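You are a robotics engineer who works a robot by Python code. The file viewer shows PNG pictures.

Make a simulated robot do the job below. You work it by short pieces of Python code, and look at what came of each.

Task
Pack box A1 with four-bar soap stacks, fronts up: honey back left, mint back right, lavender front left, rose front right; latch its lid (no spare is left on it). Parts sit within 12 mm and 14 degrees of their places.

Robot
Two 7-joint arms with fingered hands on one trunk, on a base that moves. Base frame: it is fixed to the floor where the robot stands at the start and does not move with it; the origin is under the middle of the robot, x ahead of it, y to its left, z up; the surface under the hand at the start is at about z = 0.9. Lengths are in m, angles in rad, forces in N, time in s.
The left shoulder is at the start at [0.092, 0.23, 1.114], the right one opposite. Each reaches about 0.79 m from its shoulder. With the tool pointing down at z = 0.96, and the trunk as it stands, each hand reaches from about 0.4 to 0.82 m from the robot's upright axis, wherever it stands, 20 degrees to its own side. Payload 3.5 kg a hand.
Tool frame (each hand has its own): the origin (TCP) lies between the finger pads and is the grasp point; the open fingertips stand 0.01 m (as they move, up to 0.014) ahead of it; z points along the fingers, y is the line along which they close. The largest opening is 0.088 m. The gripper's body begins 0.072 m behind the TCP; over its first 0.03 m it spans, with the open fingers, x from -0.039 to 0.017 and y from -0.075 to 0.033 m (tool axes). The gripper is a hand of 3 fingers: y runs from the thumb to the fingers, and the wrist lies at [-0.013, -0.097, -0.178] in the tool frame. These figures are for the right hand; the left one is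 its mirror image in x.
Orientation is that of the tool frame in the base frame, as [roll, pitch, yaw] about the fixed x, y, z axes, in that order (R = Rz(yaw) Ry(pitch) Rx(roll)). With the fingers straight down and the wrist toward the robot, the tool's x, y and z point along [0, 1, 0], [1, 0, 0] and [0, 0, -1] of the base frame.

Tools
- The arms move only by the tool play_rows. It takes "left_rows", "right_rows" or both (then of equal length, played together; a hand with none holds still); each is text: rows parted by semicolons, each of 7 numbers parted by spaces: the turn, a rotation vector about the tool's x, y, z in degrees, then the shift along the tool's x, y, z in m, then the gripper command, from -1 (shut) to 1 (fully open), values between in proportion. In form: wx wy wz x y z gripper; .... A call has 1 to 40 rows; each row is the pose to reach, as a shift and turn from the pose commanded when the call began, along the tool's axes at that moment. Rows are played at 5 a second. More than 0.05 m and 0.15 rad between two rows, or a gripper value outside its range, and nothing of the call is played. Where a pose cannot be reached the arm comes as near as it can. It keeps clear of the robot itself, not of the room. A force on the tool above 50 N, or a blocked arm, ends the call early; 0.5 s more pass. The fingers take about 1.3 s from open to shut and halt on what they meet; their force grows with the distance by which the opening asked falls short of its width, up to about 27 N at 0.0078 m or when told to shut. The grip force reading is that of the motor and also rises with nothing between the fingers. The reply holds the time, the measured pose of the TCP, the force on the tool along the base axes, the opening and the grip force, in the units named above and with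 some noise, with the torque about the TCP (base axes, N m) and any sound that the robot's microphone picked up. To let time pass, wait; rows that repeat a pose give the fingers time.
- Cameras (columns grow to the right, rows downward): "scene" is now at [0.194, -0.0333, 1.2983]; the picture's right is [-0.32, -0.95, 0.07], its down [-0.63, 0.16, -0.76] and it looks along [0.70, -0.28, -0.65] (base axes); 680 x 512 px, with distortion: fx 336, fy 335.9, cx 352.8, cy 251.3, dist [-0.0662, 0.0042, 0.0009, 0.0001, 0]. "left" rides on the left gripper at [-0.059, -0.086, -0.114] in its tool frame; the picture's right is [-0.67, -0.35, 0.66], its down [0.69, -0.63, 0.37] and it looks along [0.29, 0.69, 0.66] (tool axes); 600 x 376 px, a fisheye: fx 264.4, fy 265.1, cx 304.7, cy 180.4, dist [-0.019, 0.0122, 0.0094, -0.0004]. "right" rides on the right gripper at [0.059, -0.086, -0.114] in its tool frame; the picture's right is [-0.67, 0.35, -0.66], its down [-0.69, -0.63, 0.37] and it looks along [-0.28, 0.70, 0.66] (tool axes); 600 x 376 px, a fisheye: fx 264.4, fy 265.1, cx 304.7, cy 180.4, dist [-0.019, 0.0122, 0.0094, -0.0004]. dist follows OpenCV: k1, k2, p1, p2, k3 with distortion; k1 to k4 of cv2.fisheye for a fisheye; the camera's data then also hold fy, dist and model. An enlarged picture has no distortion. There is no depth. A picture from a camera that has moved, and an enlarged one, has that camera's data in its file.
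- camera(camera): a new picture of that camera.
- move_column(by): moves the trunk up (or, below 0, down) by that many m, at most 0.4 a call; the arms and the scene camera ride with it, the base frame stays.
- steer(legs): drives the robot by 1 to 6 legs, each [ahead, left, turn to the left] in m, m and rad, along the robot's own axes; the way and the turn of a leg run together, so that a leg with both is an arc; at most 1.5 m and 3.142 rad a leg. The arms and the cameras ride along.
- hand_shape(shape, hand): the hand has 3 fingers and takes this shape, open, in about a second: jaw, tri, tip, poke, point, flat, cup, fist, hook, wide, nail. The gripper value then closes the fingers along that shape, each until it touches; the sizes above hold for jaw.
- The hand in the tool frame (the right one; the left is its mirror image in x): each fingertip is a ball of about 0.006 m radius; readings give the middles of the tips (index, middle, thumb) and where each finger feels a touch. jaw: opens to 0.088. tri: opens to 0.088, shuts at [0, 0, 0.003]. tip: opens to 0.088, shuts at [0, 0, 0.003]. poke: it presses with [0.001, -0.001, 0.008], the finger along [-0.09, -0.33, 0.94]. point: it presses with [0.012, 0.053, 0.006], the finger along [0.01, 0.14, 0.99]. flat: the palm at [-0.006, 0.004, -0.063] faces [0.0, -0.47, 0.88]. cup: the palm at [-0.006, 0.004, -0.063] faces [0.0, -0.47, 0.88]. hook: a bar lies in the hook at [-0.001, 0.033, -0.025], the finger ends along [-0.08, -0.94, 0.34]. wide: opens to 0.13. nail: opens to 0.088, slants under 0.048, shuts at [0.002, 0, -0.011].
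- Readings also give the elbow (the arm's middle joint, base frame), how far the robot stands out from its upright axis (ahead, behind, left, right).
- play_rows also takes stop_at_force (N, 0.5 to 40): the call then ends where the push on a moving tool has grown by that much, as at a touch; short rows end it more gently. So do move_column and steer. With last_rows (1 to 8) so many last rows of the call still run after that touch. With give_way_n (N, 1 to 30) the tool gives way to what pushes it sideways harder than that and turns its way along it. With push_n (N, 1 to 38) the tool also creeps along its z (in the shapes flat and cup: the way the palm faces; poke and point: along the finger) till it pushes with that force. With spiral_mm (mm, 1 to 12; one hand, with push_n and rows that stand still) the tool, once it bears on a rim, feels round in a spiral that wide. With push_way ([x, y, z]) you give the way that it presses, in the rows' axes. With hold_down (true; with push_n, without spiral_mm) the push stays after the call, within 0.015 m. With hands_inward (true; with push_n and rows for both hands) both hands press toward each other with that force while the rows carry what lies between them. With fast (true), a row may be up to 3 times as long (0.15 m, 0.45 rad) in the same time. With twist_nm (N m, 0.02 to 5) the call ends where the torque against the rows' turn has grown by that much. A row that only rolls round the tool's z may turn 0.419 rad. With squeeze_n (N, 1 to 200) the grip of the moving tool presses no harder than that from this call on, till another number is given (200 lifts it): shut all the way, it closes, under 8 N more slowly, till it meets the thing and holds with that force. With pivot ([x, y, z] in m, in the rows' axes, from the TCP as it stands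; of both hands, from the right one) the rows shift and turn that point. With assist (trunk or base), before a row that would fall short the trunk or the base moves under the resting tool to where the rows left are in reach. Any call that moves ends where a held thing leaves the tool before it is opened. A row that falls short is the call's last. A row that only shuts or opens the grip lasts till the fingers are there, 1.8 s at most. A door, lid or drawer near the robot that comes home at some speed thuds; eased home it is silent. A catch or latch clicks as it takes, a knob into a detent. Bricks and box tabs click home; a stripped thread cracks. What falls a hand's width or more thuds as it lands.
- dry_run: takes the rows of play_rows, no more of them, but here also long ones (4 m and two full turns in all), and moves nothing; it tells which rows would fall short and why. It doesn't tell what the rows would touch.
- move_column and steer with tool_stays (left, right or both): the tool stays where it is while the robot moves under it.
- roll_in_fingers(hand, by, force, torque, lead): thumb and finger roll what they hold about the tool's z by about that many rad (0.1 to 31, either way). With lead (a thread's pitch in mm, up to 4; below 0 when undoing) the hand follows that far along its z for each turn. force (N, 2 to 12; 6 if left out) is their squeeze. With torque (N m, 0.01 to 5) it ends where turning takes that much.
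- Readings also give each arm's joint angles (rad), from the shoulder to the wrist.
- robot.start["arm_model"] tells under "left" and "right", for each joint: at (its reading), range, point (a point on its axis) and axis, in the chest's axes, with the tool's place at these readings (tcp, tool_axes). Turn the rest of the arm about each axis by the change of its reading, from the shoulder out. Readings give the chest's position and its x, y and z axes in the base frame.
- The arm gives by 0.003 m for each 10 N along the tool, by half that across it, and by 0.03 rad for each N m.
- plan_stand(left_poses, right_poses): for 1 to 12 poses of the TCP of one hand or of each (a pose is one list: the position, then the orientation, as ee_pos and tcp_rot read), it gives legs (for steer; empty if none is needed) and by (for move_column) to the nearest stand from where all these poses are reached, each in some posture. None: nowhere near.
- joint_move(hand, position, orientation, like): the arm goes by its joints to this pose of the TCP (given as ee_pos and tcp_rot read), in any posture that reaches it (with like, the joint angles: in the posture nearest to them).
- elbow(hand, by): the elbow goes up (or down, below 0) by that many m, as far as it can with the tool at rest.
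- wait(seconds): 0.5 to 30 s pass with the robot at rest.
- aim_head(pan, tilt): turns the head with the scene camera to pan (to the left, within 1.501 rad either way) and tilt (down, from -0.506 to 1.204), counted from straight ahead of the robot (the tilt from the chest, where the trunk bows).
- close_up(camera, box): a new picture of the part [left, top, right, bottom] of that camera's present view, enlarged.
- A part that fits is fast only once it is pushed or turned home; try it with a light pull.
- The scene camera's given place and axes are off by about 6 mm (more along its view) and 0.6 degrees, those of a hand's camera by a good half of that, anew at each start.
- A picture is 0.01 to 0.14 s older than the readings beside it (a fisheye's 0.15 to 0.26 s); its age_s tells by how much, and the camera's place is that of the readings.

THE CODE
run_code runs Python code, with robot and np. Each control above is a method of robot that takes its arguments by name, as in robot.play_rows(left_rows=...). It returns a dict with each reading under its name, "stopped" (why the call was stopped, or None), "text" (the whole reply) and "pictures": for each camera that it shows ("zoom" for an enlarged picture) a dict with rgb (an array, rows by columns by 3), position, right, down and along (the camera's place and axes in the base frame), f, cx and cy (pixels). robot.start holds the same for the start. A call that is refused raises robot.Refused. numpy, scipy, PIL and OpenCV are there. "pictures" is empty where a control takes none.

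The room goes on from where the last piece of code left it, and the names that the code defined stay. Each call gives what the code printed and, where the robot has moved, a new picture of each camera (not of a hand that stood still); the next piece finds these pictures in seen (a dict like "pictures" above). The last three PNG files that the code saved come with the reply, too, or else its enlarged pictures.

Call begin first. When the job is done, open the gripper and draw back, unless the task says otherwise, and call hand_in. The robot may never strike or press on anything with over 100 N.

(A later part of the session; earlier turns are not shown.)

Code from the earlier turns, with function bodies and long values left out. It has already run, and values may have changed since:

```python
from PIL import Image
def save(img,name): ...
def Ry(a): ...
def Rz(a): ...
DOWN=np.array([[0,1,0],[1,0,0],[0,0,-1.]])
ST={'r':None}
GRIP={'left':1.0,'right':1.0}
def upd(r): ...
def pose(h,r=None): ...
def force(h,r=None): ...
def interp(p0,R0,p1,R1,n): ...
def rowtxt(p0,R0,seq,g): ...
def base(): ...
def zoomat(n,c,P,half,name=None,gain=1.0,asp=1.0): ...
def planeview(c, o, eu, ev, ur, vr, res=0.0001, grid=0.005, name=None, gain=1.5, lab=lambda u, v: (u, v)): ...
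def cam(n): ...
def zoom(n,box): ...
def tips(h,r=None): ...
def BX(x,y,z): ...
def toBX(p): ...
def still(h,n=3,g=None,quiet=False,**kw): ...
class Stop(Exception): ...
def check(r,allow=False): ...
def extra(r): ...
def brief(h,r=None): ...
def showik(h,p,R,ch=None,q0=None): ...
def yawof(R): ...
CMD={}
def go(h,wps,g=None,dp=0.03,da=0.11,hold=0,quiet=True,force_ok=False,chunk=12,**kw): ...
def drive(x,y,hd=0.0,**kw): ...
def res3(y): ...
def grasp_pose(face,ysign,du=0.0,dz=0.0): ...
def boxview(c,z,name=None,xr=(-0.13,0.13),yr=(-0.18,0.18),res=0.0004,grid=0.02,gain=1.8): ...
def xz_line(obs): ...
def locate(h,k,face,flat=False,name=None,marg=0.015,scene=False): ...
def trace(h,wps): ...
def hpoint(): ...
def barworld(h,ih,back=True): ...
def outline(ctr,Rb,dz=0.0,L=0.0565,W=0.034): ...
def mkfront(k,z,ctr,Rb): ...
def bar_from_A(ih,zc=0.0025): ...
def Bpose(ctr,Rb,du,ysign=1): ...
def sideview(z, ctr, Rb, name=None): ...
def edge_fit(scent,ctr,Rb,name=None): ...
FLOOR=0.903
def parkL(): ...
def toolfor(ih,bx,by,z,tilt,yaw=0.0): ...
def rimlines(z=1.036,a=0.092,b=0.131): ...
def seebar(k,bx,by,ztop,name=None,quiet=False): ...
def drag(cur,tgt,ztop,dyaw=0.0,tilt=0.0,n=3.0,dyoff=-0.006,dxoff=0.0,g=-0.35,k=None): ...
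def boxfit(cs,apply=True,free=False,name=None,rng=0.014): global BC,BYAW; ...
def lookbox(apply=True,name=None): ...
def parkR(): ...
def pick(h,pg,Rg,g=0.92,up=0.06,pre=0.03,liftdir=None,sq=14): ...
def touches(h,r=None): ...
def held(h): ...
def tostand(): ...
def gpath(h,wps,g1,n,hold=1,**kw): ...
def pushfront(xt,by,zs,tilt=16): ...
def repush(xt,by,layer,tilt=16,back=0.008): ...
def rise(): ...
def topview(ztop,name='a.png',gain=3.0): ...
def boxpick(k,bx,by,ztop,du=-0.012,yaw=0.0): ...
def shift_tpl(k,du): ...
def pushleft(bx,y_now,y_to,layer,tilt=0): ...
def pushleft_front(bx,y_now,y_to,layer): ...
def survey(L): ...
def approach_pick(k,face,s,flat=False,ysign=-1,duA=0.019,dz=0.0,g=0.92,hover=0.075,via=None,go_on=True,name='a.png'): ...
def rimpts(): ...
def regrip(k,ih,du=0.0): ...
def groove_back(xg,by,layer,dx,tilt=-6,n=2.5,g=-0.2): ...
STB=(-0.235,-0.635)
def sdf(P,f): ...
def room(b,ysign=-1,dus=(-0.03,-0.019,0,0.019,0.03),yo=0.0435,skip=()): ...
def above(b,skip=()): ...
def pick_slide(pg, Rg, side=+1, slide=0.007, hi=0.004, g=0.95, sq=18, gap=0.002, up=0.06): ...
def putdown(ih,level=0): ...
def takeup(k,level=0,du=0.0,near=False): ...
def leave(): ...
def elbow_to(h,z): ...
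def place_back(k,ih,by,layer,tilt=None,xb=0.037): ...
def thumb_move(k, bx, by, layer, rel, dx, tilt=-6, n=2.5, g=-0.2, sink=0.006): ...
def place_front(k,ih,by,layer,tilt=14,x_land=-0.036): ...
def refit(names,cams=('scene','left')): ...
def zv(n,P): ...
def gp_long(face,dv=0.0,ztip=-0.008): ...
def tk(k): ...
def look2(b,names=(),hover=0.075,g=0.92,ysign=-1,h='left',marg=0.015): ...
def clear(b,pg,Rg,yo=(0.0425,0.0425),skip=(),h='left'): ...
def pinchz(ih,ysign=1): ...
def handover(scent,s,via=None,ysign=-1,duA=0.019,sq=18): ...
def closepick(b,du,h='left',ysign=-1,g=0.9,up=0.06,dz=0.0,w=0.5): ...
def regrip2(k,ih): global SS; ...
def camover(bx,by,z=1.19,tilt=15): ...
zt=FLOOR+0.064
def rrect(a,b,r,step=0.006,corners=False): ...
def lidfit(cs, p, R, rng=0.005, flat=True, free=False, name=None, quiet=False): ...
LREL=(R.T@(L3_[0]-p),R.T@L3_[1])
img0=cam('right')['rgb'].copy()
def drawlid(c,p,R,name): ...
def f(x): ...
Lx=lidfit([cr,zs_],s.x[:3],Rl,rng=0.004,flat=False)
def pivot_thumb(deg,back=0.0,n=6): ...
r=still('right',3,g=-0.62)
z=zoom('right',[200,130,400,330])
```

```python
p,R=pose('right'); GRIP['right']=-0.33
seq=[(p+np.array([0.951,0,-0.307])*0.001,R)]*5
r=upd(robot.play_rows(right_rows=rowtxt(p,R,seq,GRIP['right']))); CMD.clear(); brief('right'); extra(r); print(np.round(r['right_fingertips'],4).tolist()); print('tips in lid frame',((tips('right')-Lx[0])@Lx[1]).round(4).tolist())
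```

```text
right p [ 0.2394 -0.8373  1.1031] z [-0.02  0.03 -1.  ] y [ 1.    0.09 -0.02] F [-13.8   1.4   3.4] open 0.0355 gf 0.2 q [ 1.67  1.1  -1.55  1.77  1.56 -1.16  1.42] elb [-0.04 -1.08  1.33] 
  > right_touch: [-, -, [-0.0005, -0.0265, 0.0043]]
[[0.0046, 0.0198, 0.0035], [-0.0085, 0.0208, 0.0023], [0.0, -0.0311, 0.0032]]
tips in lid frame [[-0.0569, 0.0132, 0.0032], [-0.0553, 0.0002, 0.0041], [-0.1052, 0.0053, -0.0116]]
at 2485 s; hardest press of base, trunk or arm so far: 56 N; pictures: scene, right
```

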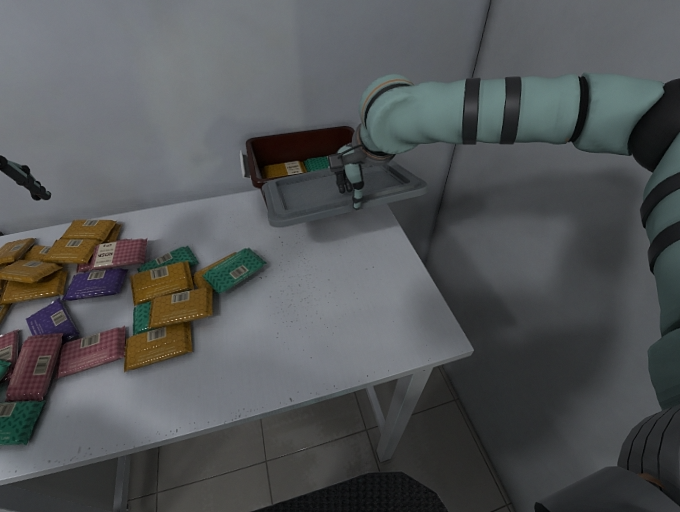

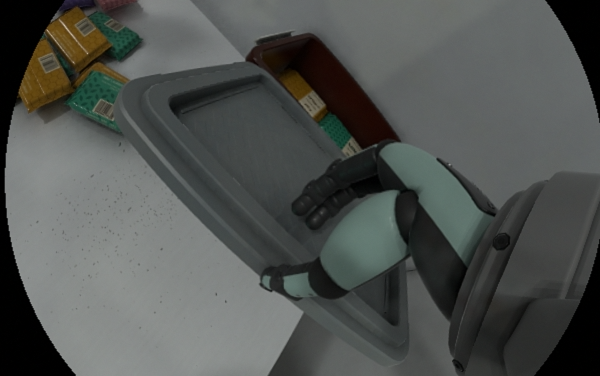

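```python
pivot_thumb(8,0.0)
r=still('right',4,g=-1,squeeze_n=22); print(np.round(r['right_fingertips'],4).tolist()); print('tips in lid frame',((tips('right')-Lx[0])@Lx[1]).round(4).tolist())
z=zoom('right',[200,130,400,330]); save(np.clip(z['rgb']*2.0,0,255),'c.png')
```

```text
right p [ 0.2356 -0.8371  1.1009] z [-0.16  0.03 -0.99] y [ 0.98  0.09 -0.15] F [-22.7  -1.2   6.1] open 0.0307 gf 0.0 q [ 1.68  1.05 -1.55  1.64  1.78 -1.23  1.28] elb [-0.02 -1.07  1.33] 
  > right_touch: [-, -, [-0.0009, -0.0244, 0.0036]]
[[0.0046, 0.0198, 0.0035], [-0.0085, 0.0208, 0.0023], [-0.0012, -0.0271, 0.0035]]
tips in lid frame [[-0.0597, 0.0137, -0.0028], [-0.0579, 0.0006, -0.0021], [-0.1054, 0.0046, -0.0105]]
right p [ 0.2447 -0.839   1.0981] z [-0.15  0.03 -0.99] y [ 0.98  0.09 -0.15] F [-0.6  0.5 -0.3] open 0.0 gf 0.1 q [ 1.68  1.05 -1.55  1.64  1.77 -1.23  1.28] elb [-0.02 -1.07  1.33] STOP stopped in row 4 (right hand): the held thing left the tool; the commanded pose is now the
[[0.0049, 0.0006, 0.0023], [-0.0102, 0.0026, 0.0029], [-0.0007, -0.0087, 0.0032]]
tips in lid frame [[-0.0693, 0.0105, -0.0045], [-0.0661, -0.0043, -0.0055], [-0.0779, 0.0044, -0.0072]]
at 2490 s; hardest press of base, trunk or arm so far: 56 N; pictures: scene, right, c.png
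```

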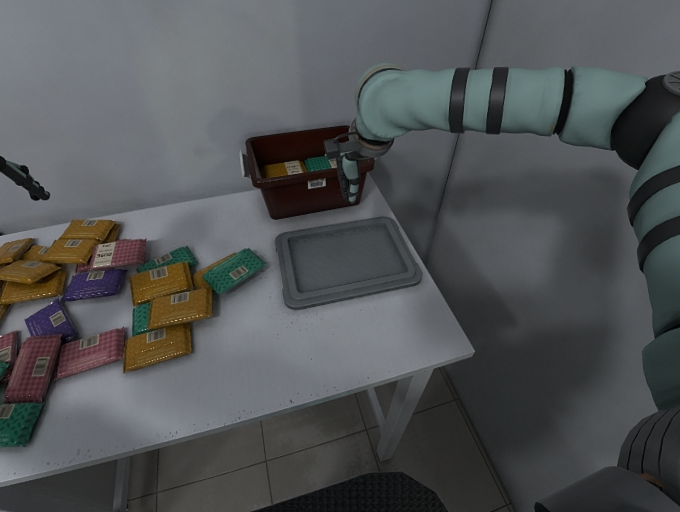

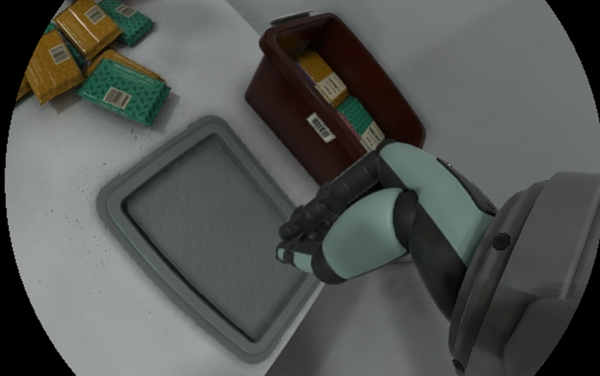

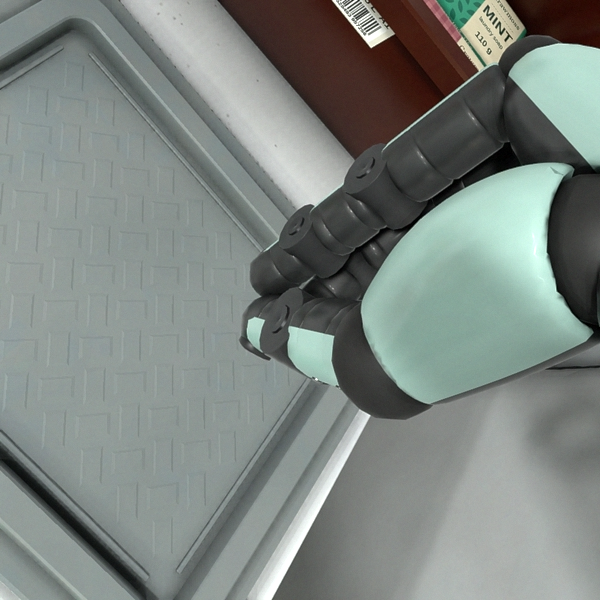

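```python
CMD.clear(); still('right',2,g=-0.2,quiet=True,squeeze_n=20)
go('right',[([0.27,-0.90,1.13],Ry(15)@DOWN)],hold=2); c=cam('right')
I=planeview(c,np.array([0.30,-0.84,0.9177]),np.array([0,-1.,0]),np.array([1.,0,0]),(-0.19,0.19),(-0.15,0.15),res=0.0005,grid=0.02,gain=1.8); I.save('a.png')
cs=cam('scene'); z=zoomat('scene',cs,np.array([0.52,-0.83,1.0]),70,asp=1.3,name='c.png',gain=1.6)
I=planeview(z,np.array([0.52,-0.83,1.035]),np.array([0,-1.,0]),np.array([1.,0,0]),(-0.19,0.19),(-0.15,0.15),res=0.0005,grid=0.02,gain=1.8); I.save('b.png')
```

```text
at 2492 s; hardest press of base, trunk or arm so far: 56 N; pictures: scene, right, a.png, c.png, b.png
```

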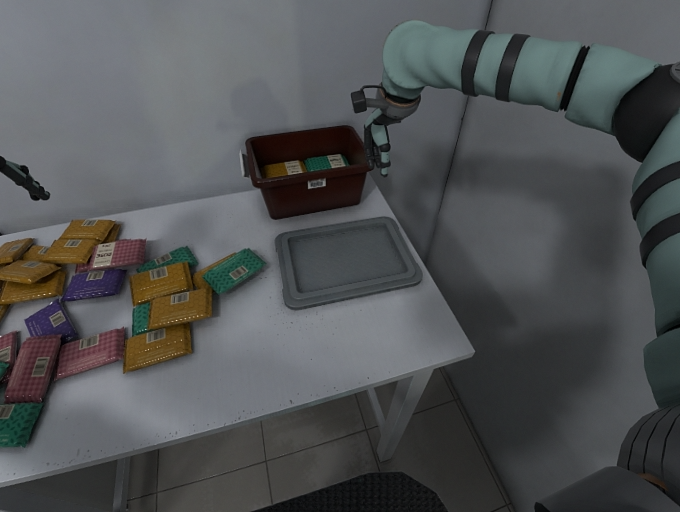

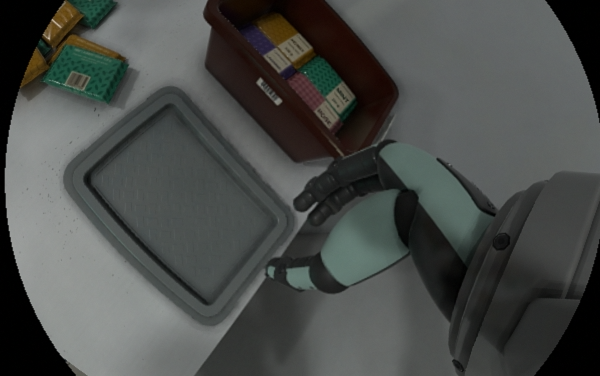

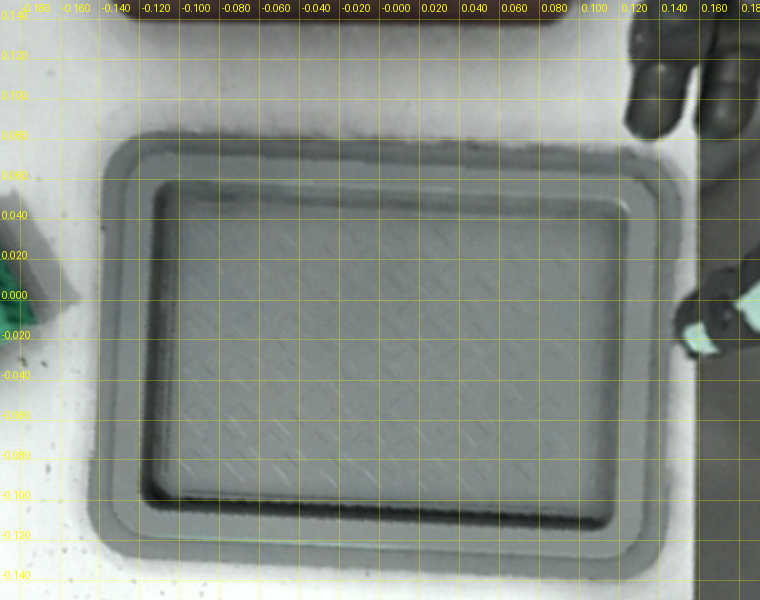

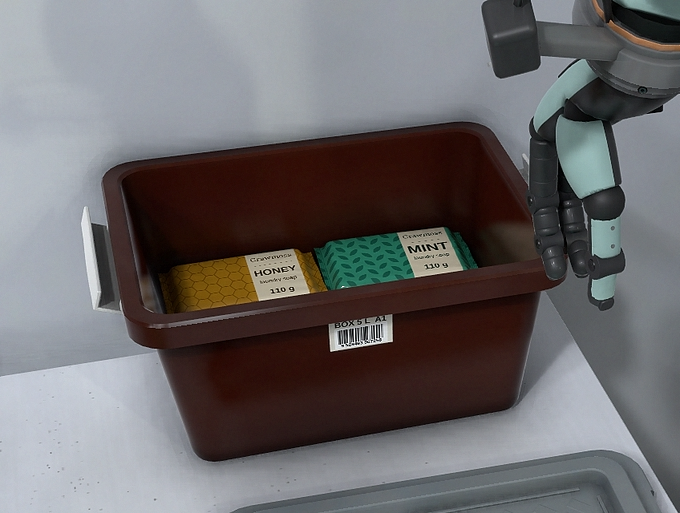

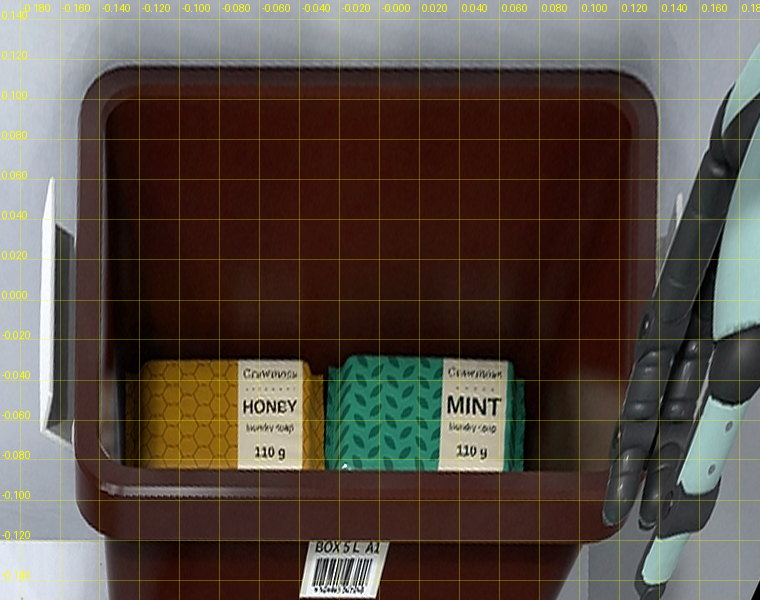

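```python
L=lidfit([cam('right')],[0.272,-0.8405,0.9177],Rz(-2.5)); lp,lR=L[0],L[1]
b=base(); go('right',[([b[0]+0.55,b[1]-0.20,1.15],DOWN)]); drive(-0.385,-0.66)
def griplid(lp,lR):
    global LREL,img0
    Rg=lR@Ry(-11)@DOWN; pg=lp+lR@np.array([-0.0945,0.0015,0]); pg[2]=0.9152
    go('right',[(pg+[0.0,0,0.12],Rg),(pg+[0,0,0.03],Rg)],g=-0.2,hold=3)
    L2=lidfit([cam('right')],lp,lR); pg=L2[0]+L2[1]@np.array([-0.0945,0.0015,0]); pg[2]=0.9152; Rg=Rz(yawof(L2[1]))@Ry(-11)@DOWN
    r=go('right',[(pg,Rg)],dp=0.003,stop_at_force=2.5); print((pose('right')[0]-pg).round(4),r['stopped'] is not None,touches('right'))
    if pose('right')[0][2]-pg[2]>0.003: raise Stop()
    r=still('right',3,g=-1,squeeze_n=20)
    if not 0.019<r['right_opening']<0.025: raise Stop()
    c=cam('right'); L3_=lidfit([c],L2[0],L2[1]); p,R=pose('right'); LREL=(R.T@(L3_[0]-p),R.T@L3_[1]); img0=c['rgb'].copy()
    return Rg
Rg=griplid(lp,lR); p,R=pose('right'); Rt=Ry(-12)@DOWN
r=go('right',[(p+[0,0,0.014],Rg),([0.068,-0.865,0.929],Rt)],dp=0.008,stop_at_force=4); print(r['stopped']); brief('right')
r=go('right',[([0.068,-0.865,0.914],Ry(-11)@DOWN)],dp=0.003,stop_at_force=2.5); brief('right')
p,R=pose('right'); go('right',[(p+[0,0,0.001],R)],g=-0.2,hold=3); go('right',[(p+[0,0,0.04],R),([0.16,-0.92,1.13],Ry(15)@DOWN)],dp=0.015,hold=2)
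L=lidfit([cam('right')],[0.162,-0.867,0.9177],Rz(0),rng=0.007); lp,lR=L[0],L[1]
```

```text
lid [ 0.2726 -0.842   0.9177] yaw -2.77 n [-0.  0.  1.] dims [0.0822 0.1184] pts x+- 34 34 y+- 22 22 med 0.18 mm
base [-0.386  -0.6628 -0.0077] None [0.605, 0.257, 0.56, 0.495]
lid [ 0.2712 -0.842   0.9177] yaw -2.74 n [-0. -0.  1.] dims [0.0822 0.1184] pts x+- 11 22 y+- 22 0 med 0.19 mm
[ 0.0009 -0.0002  0.0011] True [None, None, None]
right p [ 0.1776 -0.8361  0.9161] z [ 0.19 -0.01 -0.98] y [ 0.98 -0.05  0.19] F [0.2 0.1 0.3] open 0.0221 gf 19.7 q [ 1.29  0.88 -1.65  1.69  0.71 -1.13  2.02] elb [-0.09 -1.06  1.21] 
  > right_touch: [[0.0037, 0.0153, 0.0038], [-0.0089, 0.015, 0.0028], [-0.0004, -0.0128, 0.0029]]
lid [ 0.2731 -0.8423  0.9177] yaw -2.89 n [-0. -0.  1.] dims [0.0822 0.1184] pts x+- 3 20 y+- 22 3 med 0.18 mm
None
right p [ 0.0676 -0.8677  0.928 ] z [ 0.21  0.   -0.98] y [0.98 0.   0.21] F [ 0.4 -1.2 -0.3] open 0.0213 gf 20.0 q [ 1.19  1.14 -1.67  2.16  0.56 -1.32  2.19] elb [-0.14 -1.12  1.22] 
right p [ 0.0693 -0.8656  0.9151] z [ 0.2   0.   -0.98] y [0.98 0.   0.2 ] F [-0.1 -0.7  0.1] open 0.0214 gf 20.1 q [ 1.17  1.12 -1.67  2.13  0.55 -1.31  2.19] elb [-0.14 -1.12  1.21] STOP stopped in row 5 (right hand): the force on the tool changed by as much as was asked; the 
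lid [ 0.1653 -0.8659  0.9177] yaw 0.75 n [-0. -0.  1.] dims [0.0822 0.1184] pts x+- 34 34 y+- 22 21 med 0.17 mm
at 2514 s; hardest press of base, trunk or arm so far: 56 N; pictures: scene, right, left
```

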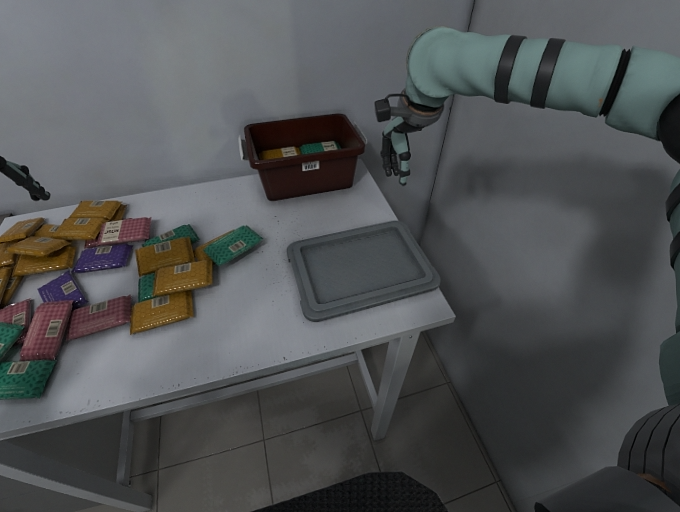

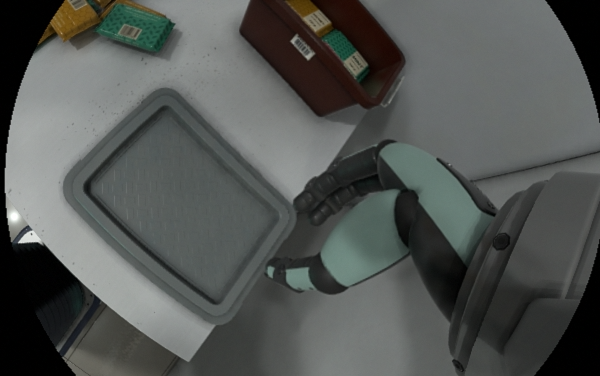

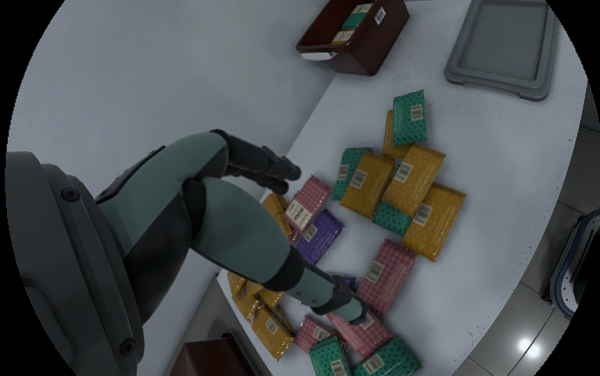

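```python
parkR(); drive(*STB); upd(robot.aim_head(pan=-0.2,tilt=0.6))
BC=np.array([0.528,-0.824,0.0]); BYAW=-0.3
go('right',[([0.42,-0.90,1.13],Ry(8)@DOWN)],g=0.0,hold=2); c=cam('right'); boxfit([c],name='a.png')
survey([('lavender',-0.038,0.057,4),('honey',0.036,0.058,4),('rose',-0.036,-0.06,4),('mint',0.036,-0.058,4)])
Rh=Rz(BYAW)@Ry(-5)@DOWN; ph=BX(-0.099,0.002,1.018)
go('right',[(ph+[0,0,0.07],Rh),(ph+[0,0,0.035],Rh)],g=0.0,hold=1)
r=go('right',[(ph,Rh)],dp=0.004,stop_at_force=2.5); print(toBX(tips('right')).round(4).tolist(),touches('right'),r['stopped']); brief('right')
```

```text
base [-0.2426 -0.63   -0.0107] None [0.62, 0.256, 0.56, 0.505]
box shift [-0.0027  0.0029] yaw -0.31  n 78 nx+- 50 3 ny+- 25 0 med 0.19 mm
BC [ 0.5253 -0.8211  0.    ] BYAW -0.61
lavender_f box xy [-0.0263  0.0582  0.9677] at nominal z [-0.0259  0.0584] yaw 1.1 tilt [0.3 0.2]
honey_f box xy [0.042  0.0584 0.9698] at nominal z [0.0441 0.0591] yaw 0.2 tilt [0.1 0.2]
rose_f box xy [-0.0234 -0.0582  0.9684] at nominal z [-0.0227 -0.0584] yaw -1.5 tilt [ 0.4 -1.3]
mint_f box xy [ 0.0454 -0.0567  0.9675] at nominal z [ 0.0458 -0.0568] yaw -1.0 tilt [-0.   0.2]
[[-0.071, 0.0068, 1.0164], [-0.071, -0.0062, 1.0166], [-0.1282, 0.0025, 1.0127]] [None, None, None] None
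right p [ 0.426  -0.8177  1.0171] z [ 0.09  0.   -1.  ] y [ 1.   -0.01  0.09] F [ 0.4 -0.7 -0.1] open 0.044 gf 0.1 q [ 1.55  0.79 -1.64  1.24  1.34 -0.9   1.33] elb [ 0.08 -0.98  1.27]
at 2525 s; hardest press of base, trunk or arm so far: 56 N; pictures: scene, right, left, a.png
```

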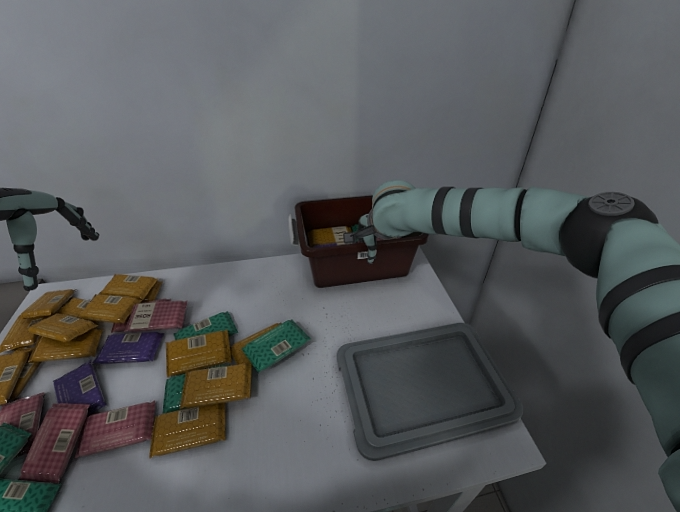

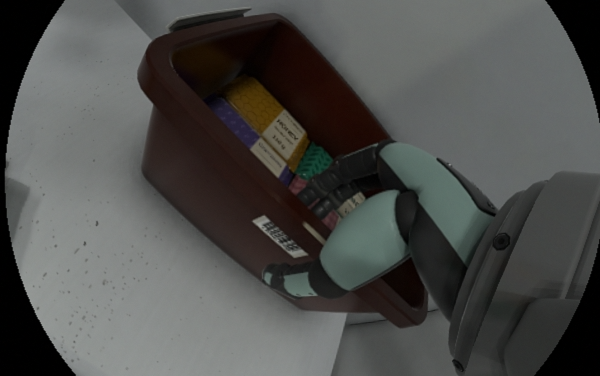

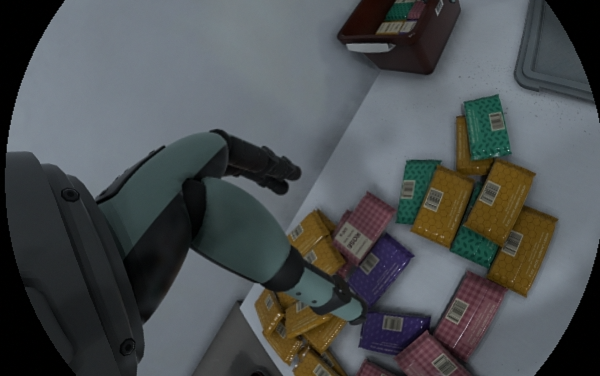

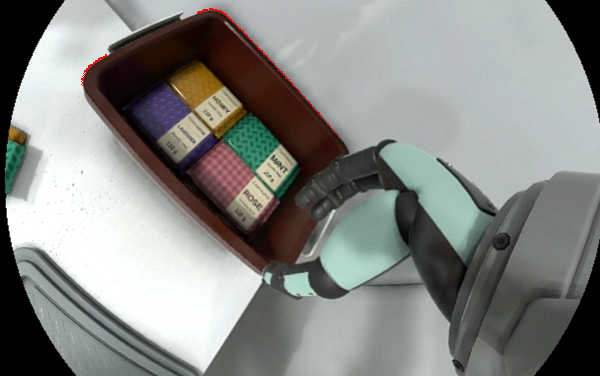

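```python
p,R=pose('right')
r=go('right',[(p+[-0.018,0,0],R)],dp=0.003,stop_at_force=3); print(toBX(tips('right')).round(4).tolist(),touches('right'),force('right'))
p,R=pose('right')
r=go('right',[(p+[-0.098,-0.011,0],R)],dp=0.004,stop_at_force=14); brief('right'); print(touches('right'))
p,R=pose('right'); go('right',[(p+[0.012,0,0.0],R),(p+[0.012,0,0.06],R)],dp=0.008)
BC=np.array([0.431,-0.828,0.0]); BYAW=1.0
lookbox(); lookbox(name='b.png')
survey([('lavender',-0.03,0.057,4),('honey',0.04,0.058,4),('rose',-0.028,-0.06,4),('mint',0.04,-0.058,4)]); topview(FLOOR+0.064)
```

```text
[[-0.086, 0.0084, 1.0151], [-0.0859, -0.006, 1.0147], [-0.1443, 0.0029, 1.012]] [[0.005, 0.025, 0.004], [-0.0091, 0.0251, 0.0043], None] [3.0269 0.6983 0.4   ]
right p [ 0.3141 -0.8276  1.0168] z [ 0.09  0.   -1.  ] y [ 1.   -0.01  0.09] F [6.2 0.9 0.4] open 0.0445 gf 0.0 q [ 1.53  1.08 -1.64  1.86  1.12 -1.12  1.77] elb [ 0.04 -1.06  1.29] 
[[0.005, 0.0241, 0.0027], [-0.0095, 0.0251, 0.0032], None]
box shift [-0.0046  0.002 ] yaw 1.43  n 103 nx+- 41 48 ny+- 14 0 med 0.31 mm
BC [ 0.4263 -0.8261  0.    ] BYAW 2.43
box shift [-0.0011 -0.0006] yaw 0.35  n 97 nx+- 37 47 ny+- 13 0 med 0.12 mm
BC [ 0.4253 -0.8268  0.    ] BYAW 2.78
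lavender_f box xy [-0.0257  0.0578  0.9681] at nominal z [-0.0255  0.0581] yaw 1.2 tilt [0.5 0.4]
honey_f box xy [0.0433 0.0578 0.9706] at nominal z [0.0447 0.0588] yaw 0.1 tilt [0.1 0.5]
rose_f box xy [-0.0228 -0.0587  0.9686] at nominal z [-0.0225 -0.0589] yaw -1.7 tilt [ 0.7 -0.8]
mint_f box xy [ 0.0462 -0.0572  0.9677] at nominal z [ 0.0465 -0.0572] yaw -1.0 tilt [-0.3  0.3]
at 2537 s; hardest press of base, trunk or arm so far: 56 N; pictures: scene, right, b.png, a.png
```

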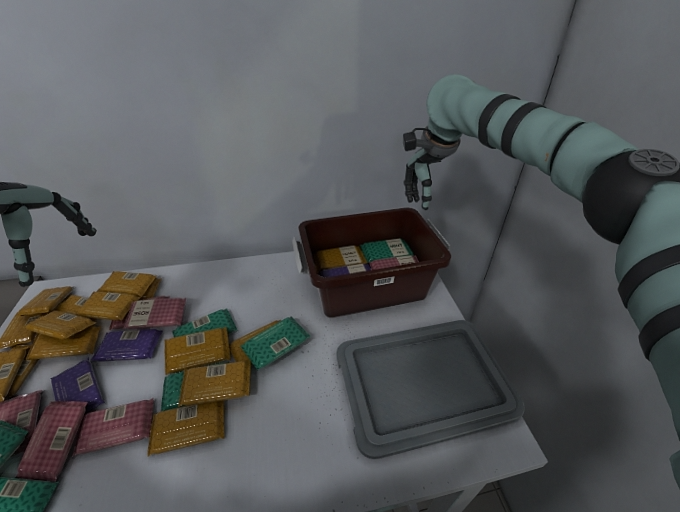

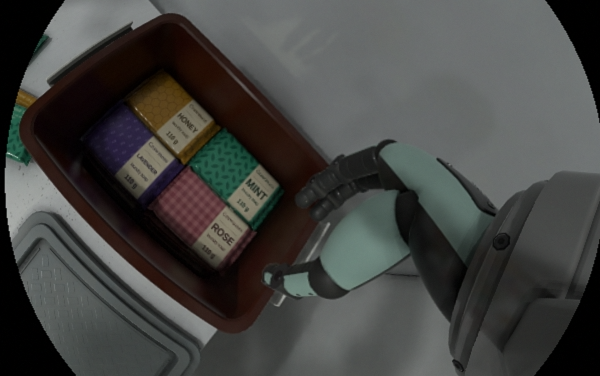

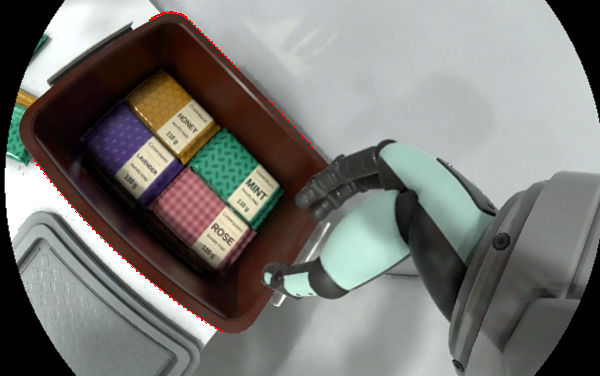

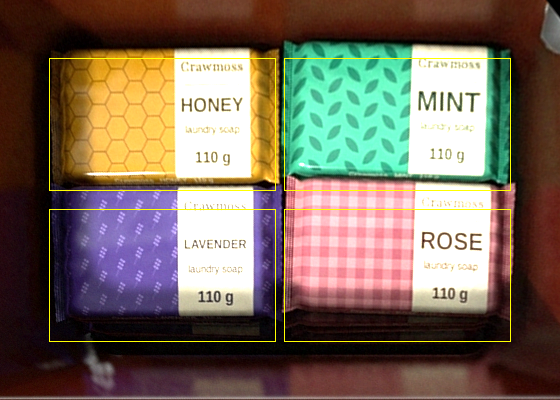

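```python
BC=np.array([0.4258,-0.8265,0.0]); BYAW=2.6
def frontgap(cy,cz=1.21,cx=-0.093,tilt=15,name='a.png',gain=9,zp=0.93):
    c=camover(cx,cy,cz,tilt); print('cam',toBX(c['position']).round(4))
    ims=[]
    for by in (0.06,-0.06):
        zs=[zoomat('right',c,BX(-0.065,by,zp),60) for i in range(3)]; z=dict(zs[0]); z['rgb']=np.mean([q['rgb'].astype(np.float32) for q in zs],0)
        z['rgb']=np.clip(255*(np.clip(z['rgb'],0,255)/255*gain/3)**0.55,0,255).astype(np.uint8)
        I=planeview(z,BX(0,0,zp),-Rz(BYAW)[:,1],Rz(BYAW)[:,0],(-by-0.07,-by+0.07),(-0.09,-0.045),res=0.00014,grid=0.01,gain=1.3); ims.append(np.array(I))
    Image.fromarray(np.concatenate(ims,0)).save(name); return c
c=frontgap(0.0,1.215,name='a.png')
```

```text
cam [-0.0942  0.0032  1.2195]
at 2538 s; hardest press of base, trunk or arm so far: 56 N; pictures: scene, right, a.png
```

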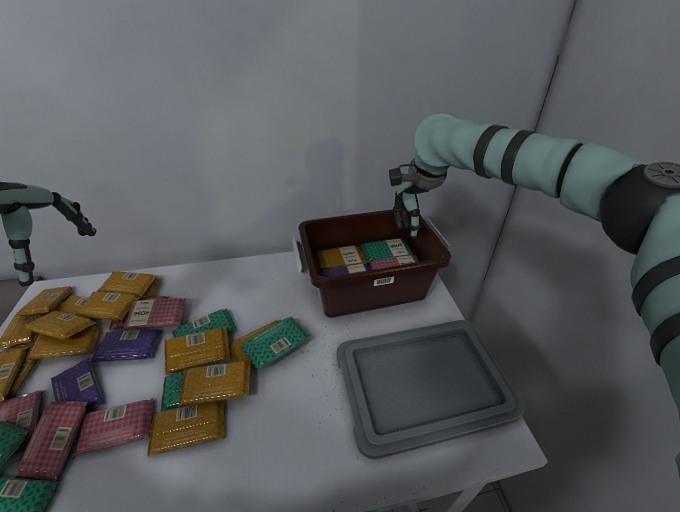

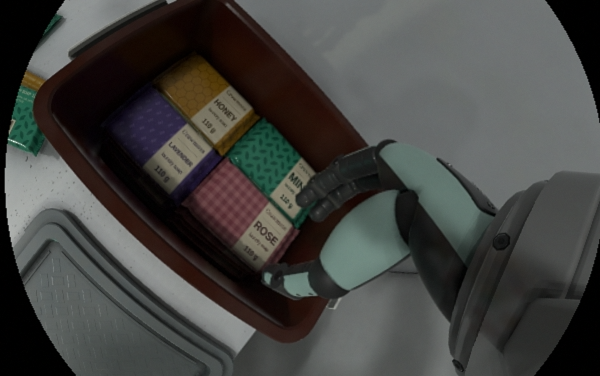

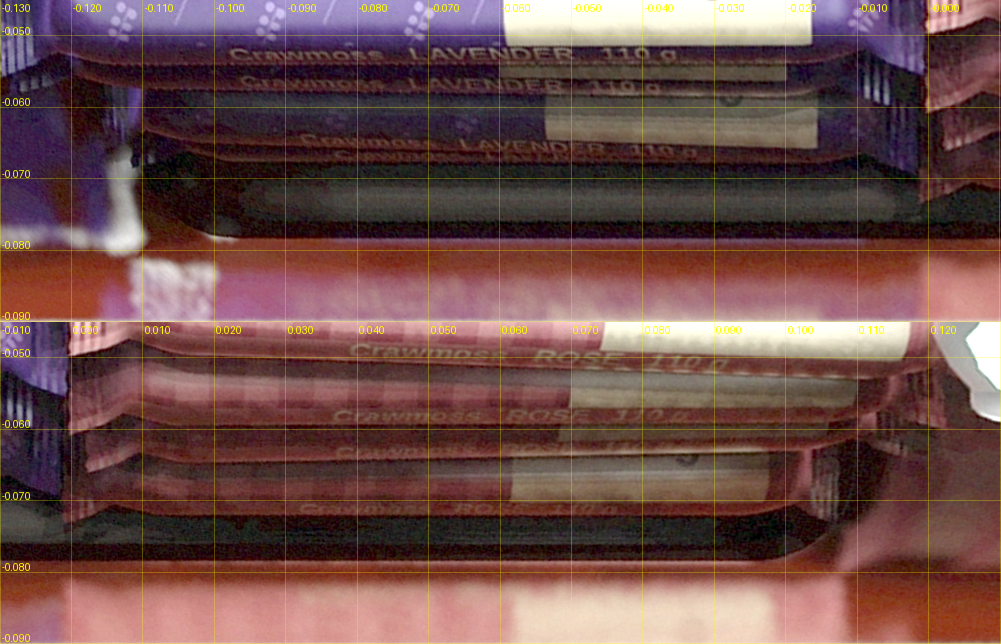

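```python
go('right',[([0.33,-0.85,1.17],DOWN)])
SH={}
for sh in ('poke','cup','flat','point'):
    r=upd(robot.hand_shape(shape=sh,hand='right')); CMD.pop('right',None); SH[sh]=np.array(r['right_fingertips']); print(sh,SH[sh].round(4).tolist(),r['right_opening'])
    z=zoomat('scene',cam('scene'),pose('right')[0]+[0,0,0.05],70); SH[sh+'_im']=np.clip(z['rgb']*1.6,0,255).astype(np.uint8)
GRIP['right']=1.0
Image.fromarray(np.concatenate([np.concatenate([SH['poke_im'],SH['cup_im']],1),np.concatenate([SH['flat_im'],SH['point_im']],1)],0)).save('a.png')
for sh,tl in (('point',5),('point',12),('flat',50),('flat',62),('cup',45)):
    R=Rz(BYAW)@Ry(tl)@DOWN
    for by in (0.058,-0.058):
        print(sh,tl,end=' '); showik('right',BX(0.076,by,0.95)-R@SH[sh][0],R)
```

```text
poke [[0.0015, 0.0039, 0.0035], [-0.0075, -0.0025, -0.0354], [0.0101, 0.0015, -0.0316]] 0.0001
cup [[0.0128, 0.0809, -0.0202], [-0.007, 0.0867, -0.0129], [0.0449, 0.0319, -0.028]] 0.0516
flat [[0.01, 0.0816, -0.0214], [-0.0093, 0.089, -0.0156], [0.0367, 0.0462, -0.0378]] 0.0807
point [[0.0115, 0.0535, -0.0004], [-0.008, -0.0057, -0.045], [0.0158, 0.0282, -0.0231]] 0.0
point 5 right [ 0.45 -0.78  0.95] q [ 1.41  0.43 -1.37  0.64  1.56 -1.01  0.82] e 0.000 elb [ 0.1  -0.89  1.2 ] []
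point 5 right [ 0.45 -0.89  0.95] q [ 1.34  0.61 -1.31  0.61  1.68 -0.96  0.52] e 0.000 elb [ 0.09 -0.95  1.2 ] []
point 12 right [ 0.45 -0.78  0.96] q [ 1.48  0.23 -1.3   0.2   1.78 -1.13  0.52] e 0.006 elb [ 0.1  -0.83  1.2 ] []
point 12 right [ 0.45 -0.89  0.96] q [ 1.42  0.42 -1.27  0.2   1.88 -1.12  0.29] e 0.008 elb [ 0.1  -0.89  1.2 ] []
flat 50 right [ 0.43 -0.78  1.  ] q [ 1.56  0.22 -1.38  0.1   2.32 -1.92  0.75] e 0.105 elb [ 0.1  -0.82  1.22] []
flat 50 right [ 0.44 -0.89  1.  ] q [ 1.51  0.38 -1.44  0.1   2.36 -1.92  0.58] e 0.107 elb [ 0.11 -0.87  1.22] []
flat 62 right [ 0.44 -0.78  1.01] q [ 1.57  0.23 -1.28  0.1   2.38 -2.19  0.9 ] e 0.149 elb [ 0.1  -0.82  1.23] []
flat 62 right [ 0.45 -0.89  1.01] q [ 1.52  0.37 -1.11  0.1   2.14 -2.2   0.74] e 0.150 elb [ 0.11 -0.87  1.23] []
cup 45 right [ 0.43 -0.78  0.99] q [ 1.55  0.22 -1.4   0.1   2.27 -1.82  0.7 ] e 0.088 elb [ 0.1  -0.82  1.22] []
cup 45 right [ 0.43 -0.9   0.99] q [ 1.51  0.38 -1.48  0.1   2.35 -1.81  0.52] e 0.090 elb [ 0.11 -0.87  1.22] []
at 2544 s; hardest press of base, trunk or arm so far: 56 N; pictures: scene, right, a.png
```

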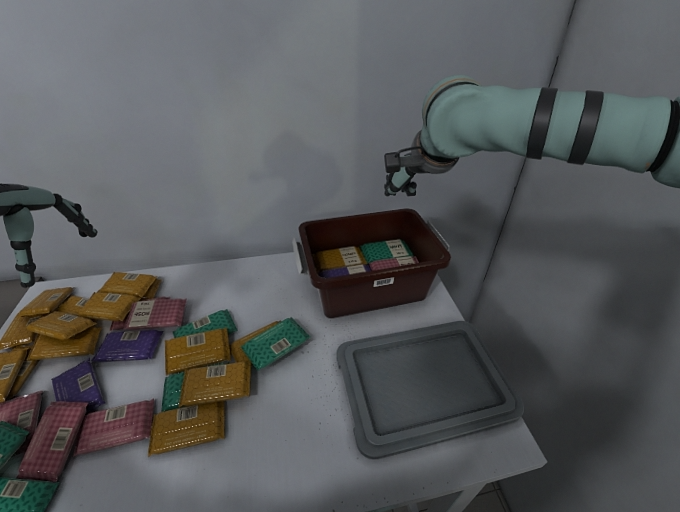

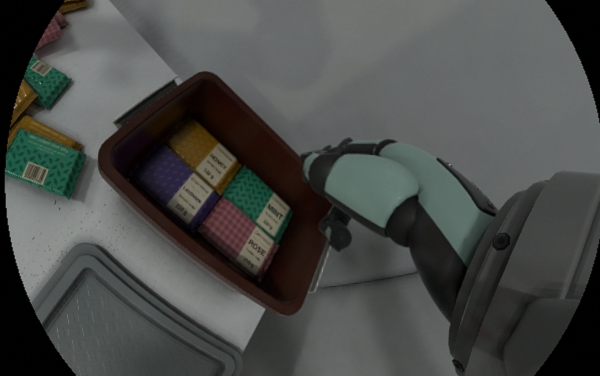

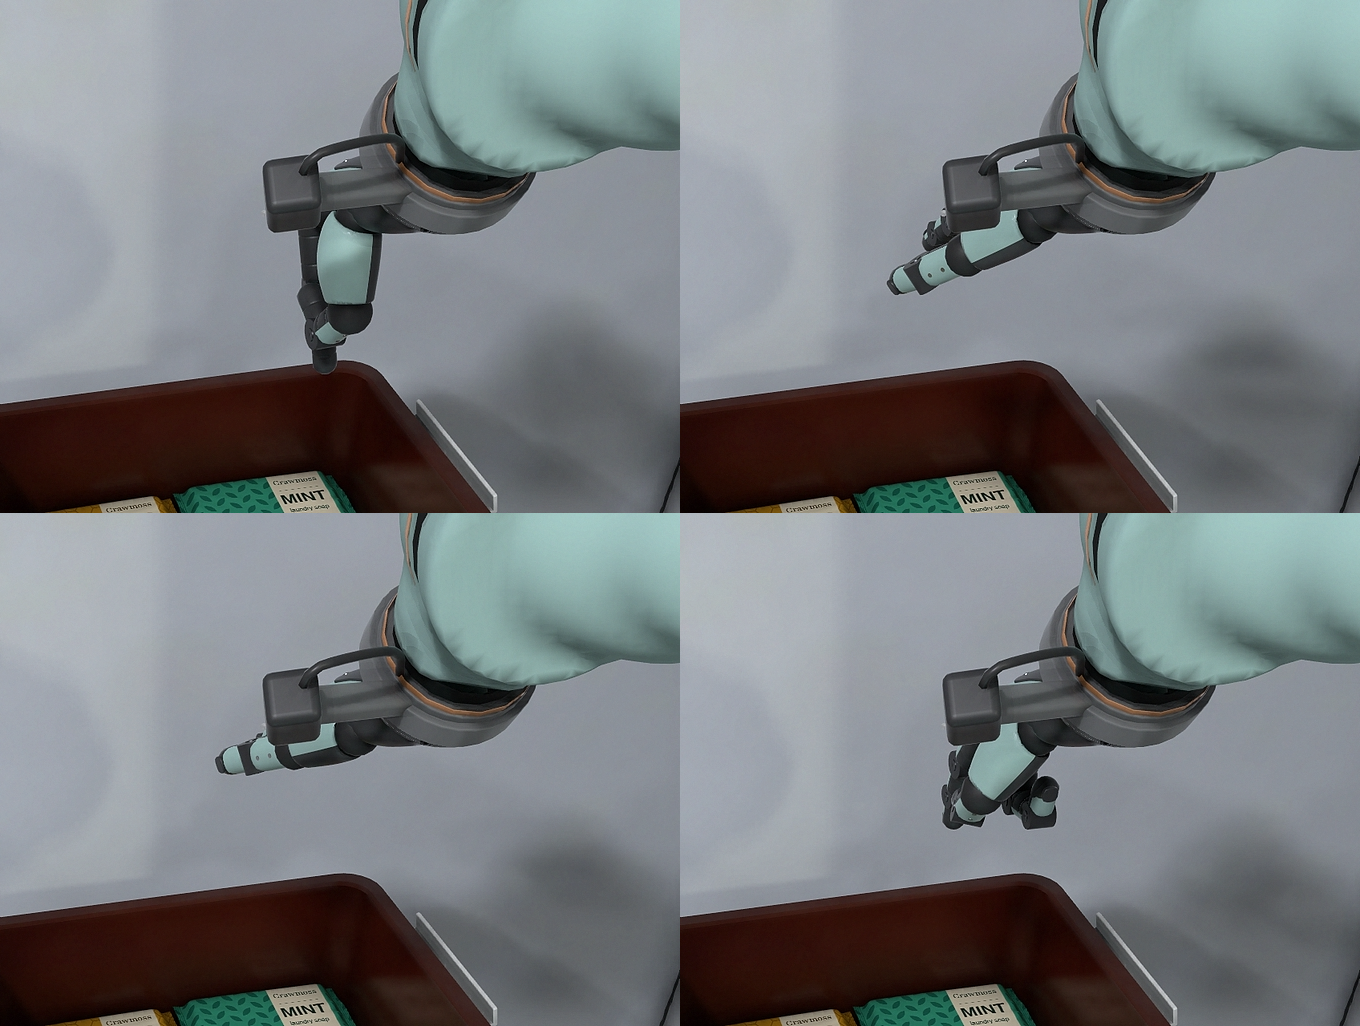

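```python
drive(-0.22,-0.635)
RPT=Rz(BYAW)@Ry(10)@DOWN; IT=np.array([0.0118,0.0533,0.0])
def itip(): return toBX(pose('right')[0]+pose('right')[1]@IT)
def rep(s,r=None): print(s,itip().round(4),touches('right'),force('right').round(1),(r['stopped'] is not None) if r else '')
def mv(d,f,dp=0.0015):
    p,_=pose('right'); return go('right',[(p+Rz(BYAW)@np.array(d),RPT)],dp=dp,stop_at_force=f)
def pushx(dx,n=2):
    p0,R0=pose('right'); p1=p0+Rz(BYAW)@np.array([dx,0,0]); seq=[(p0,R0)]*2+interp(p0,R0,p1,R0,int(abs(dx)/0.001)+1)+[(p1,R0)]*2
    r=upd(robot.play_rows(right_rows=rowtxt(p0,R0,seq,GRIP['right']),**({'push_n':n} if n else {}))); CMD.clear(); check(r); return r
def enter(by,x=0.070,z=0.980):
    go('right',[(BX(0.045,by,1.07)-Rz(BYAW)@Ry(2)@DOWN@IT,Rz(BYAW)@Ry(2)@DOWN),(BX(x-0.006,by,z+0.025)-RPT@IT,RPT)],dp=0.02,hold=1)
    r=go('right',[(BX(x,by,z)-RPT@IT,RPT)],dp=0.004,stop_at_force=2.5); rep('in',r)
enter(-0.057)
r=mv([0.014,0,0],1.5); rep('wall',r)
r=mv([-0.0015,0,-0.012],2.0); rep('down',r)
z0=itip()
pushx(-0.008); rep('pushed')
s=seebar('rose_f',-0.032,-0.0587,zt); s=seebar('mint_f',0.037,-0.057,zt)
```

```text
base [-0.2165 -0.6364 -0.0117] None [0.633, 0.254, 0.559, 0.493]
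in [ 0.0694 -0.0568  0.9809] [None, None, None] [ 0.6 -0.3  0.4] False
wall [ 0.0835 -0.0563  0.9823] [[0.0077, 0.0569, -0.0017], None, None] [-1.  -0.3  0.1] False
down [ 0.0814 -0.0566  0.9744] [[0.0095, 0.058, -0.0031], None, None] [-2.7  0.1  0.8] True
pushed [ 0.0743 -0.0554  0.971 ] [[0.0128, 0.0542, 0.0041], None, None] [1.1 0.2 3.6] 
rose_f box xy [-0.0248 -0.0582  0.9677] at nominal z [-0.0247 -0.0585] yaw -1.9 tilt [ 0.2 -0.3]
mint_f box xy [ 0.044  -0.0574  0.9674] at nominal z [ 0.0442 -0.0575] yaw -1.2 tilt [0.7 0.2]
at 2557 s; hardest press of base, trunk or arm so far: 56 N; pictures: scene, right, left, 3120_zoom.png, 3122_zoom.png
```

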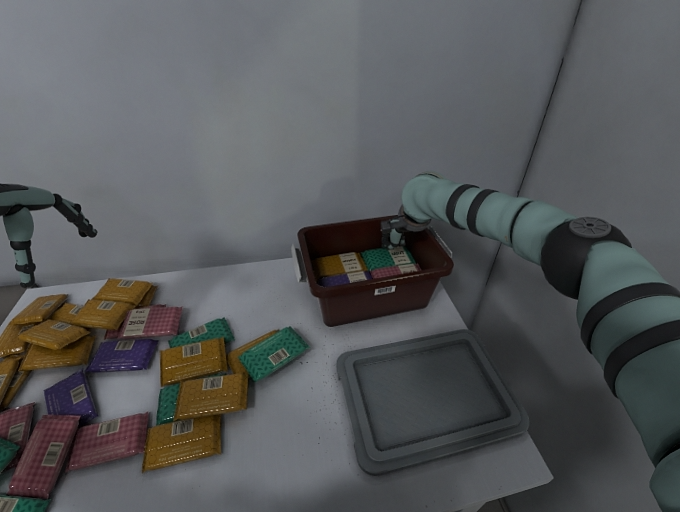

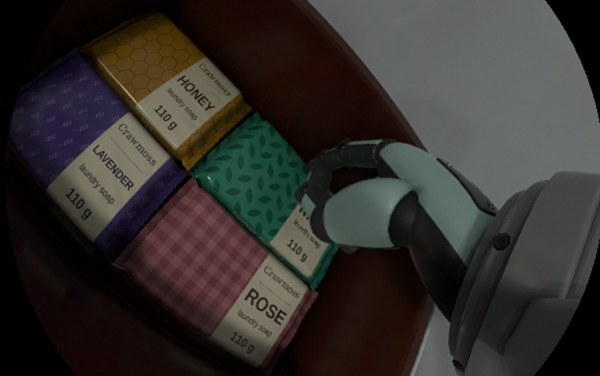

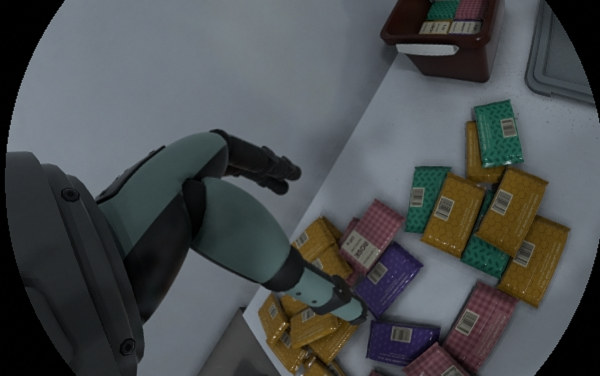

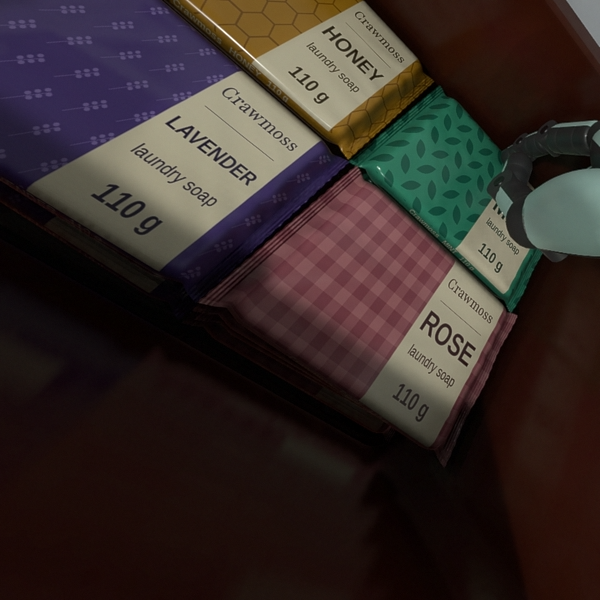

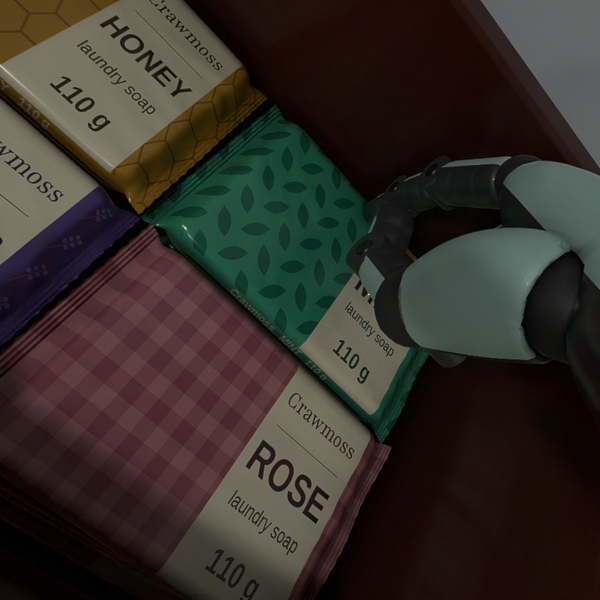

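```python
def tipgo(x,by,z,f=None,dp=0.002):
    kw={'stop_at_force':f} if f else {}
    return go('right',[(BX(x,by,z)-RPT@IT,RPT)],dp=dp,**kw)
CMD.clear(); tipgo(0.075,-0.057,0.977); r=tipgo(0.0815,-0.057,0.976); rep('groove',r)
r=upd(robot.play_rows(right_rows='; '.join(['0 0 0 0 0 0 1']*10),push_n=3)); CMD.clear(); rep('pressed',r)
s=seebar('rose_f',-0.028,-0.0587,zt); s=seebar('mint_f',0.041,-0.057,zt)
```

```text
groove [ 0.0795 -0.0573  0.9755] [None, None, None] [-0.3  1.   0.8] False
pressed [ 0.0807 -0.0579  0.9672] [[0.0116, 0.0525, 0.001], None, None] [0.4 0.3 2.4] False
rose_f box xy [-0.025  -0.0573  0.968 ] at nominal z [-0.0249 -0.0577] yaw -1.8 tilt [ 0.3 -0.1]
mint_f box xy [ 0.0436 -0.0564  0.9683] at nominal z [ 0.0444 -0.0568] yaw -0.8 tilt [-0.8 -0.2]
at 2562 s; hardest press of base, trunk or arm so far: 56 N; pictures: scene, right, 3130_zoom.png, 3132_zoom.png
```

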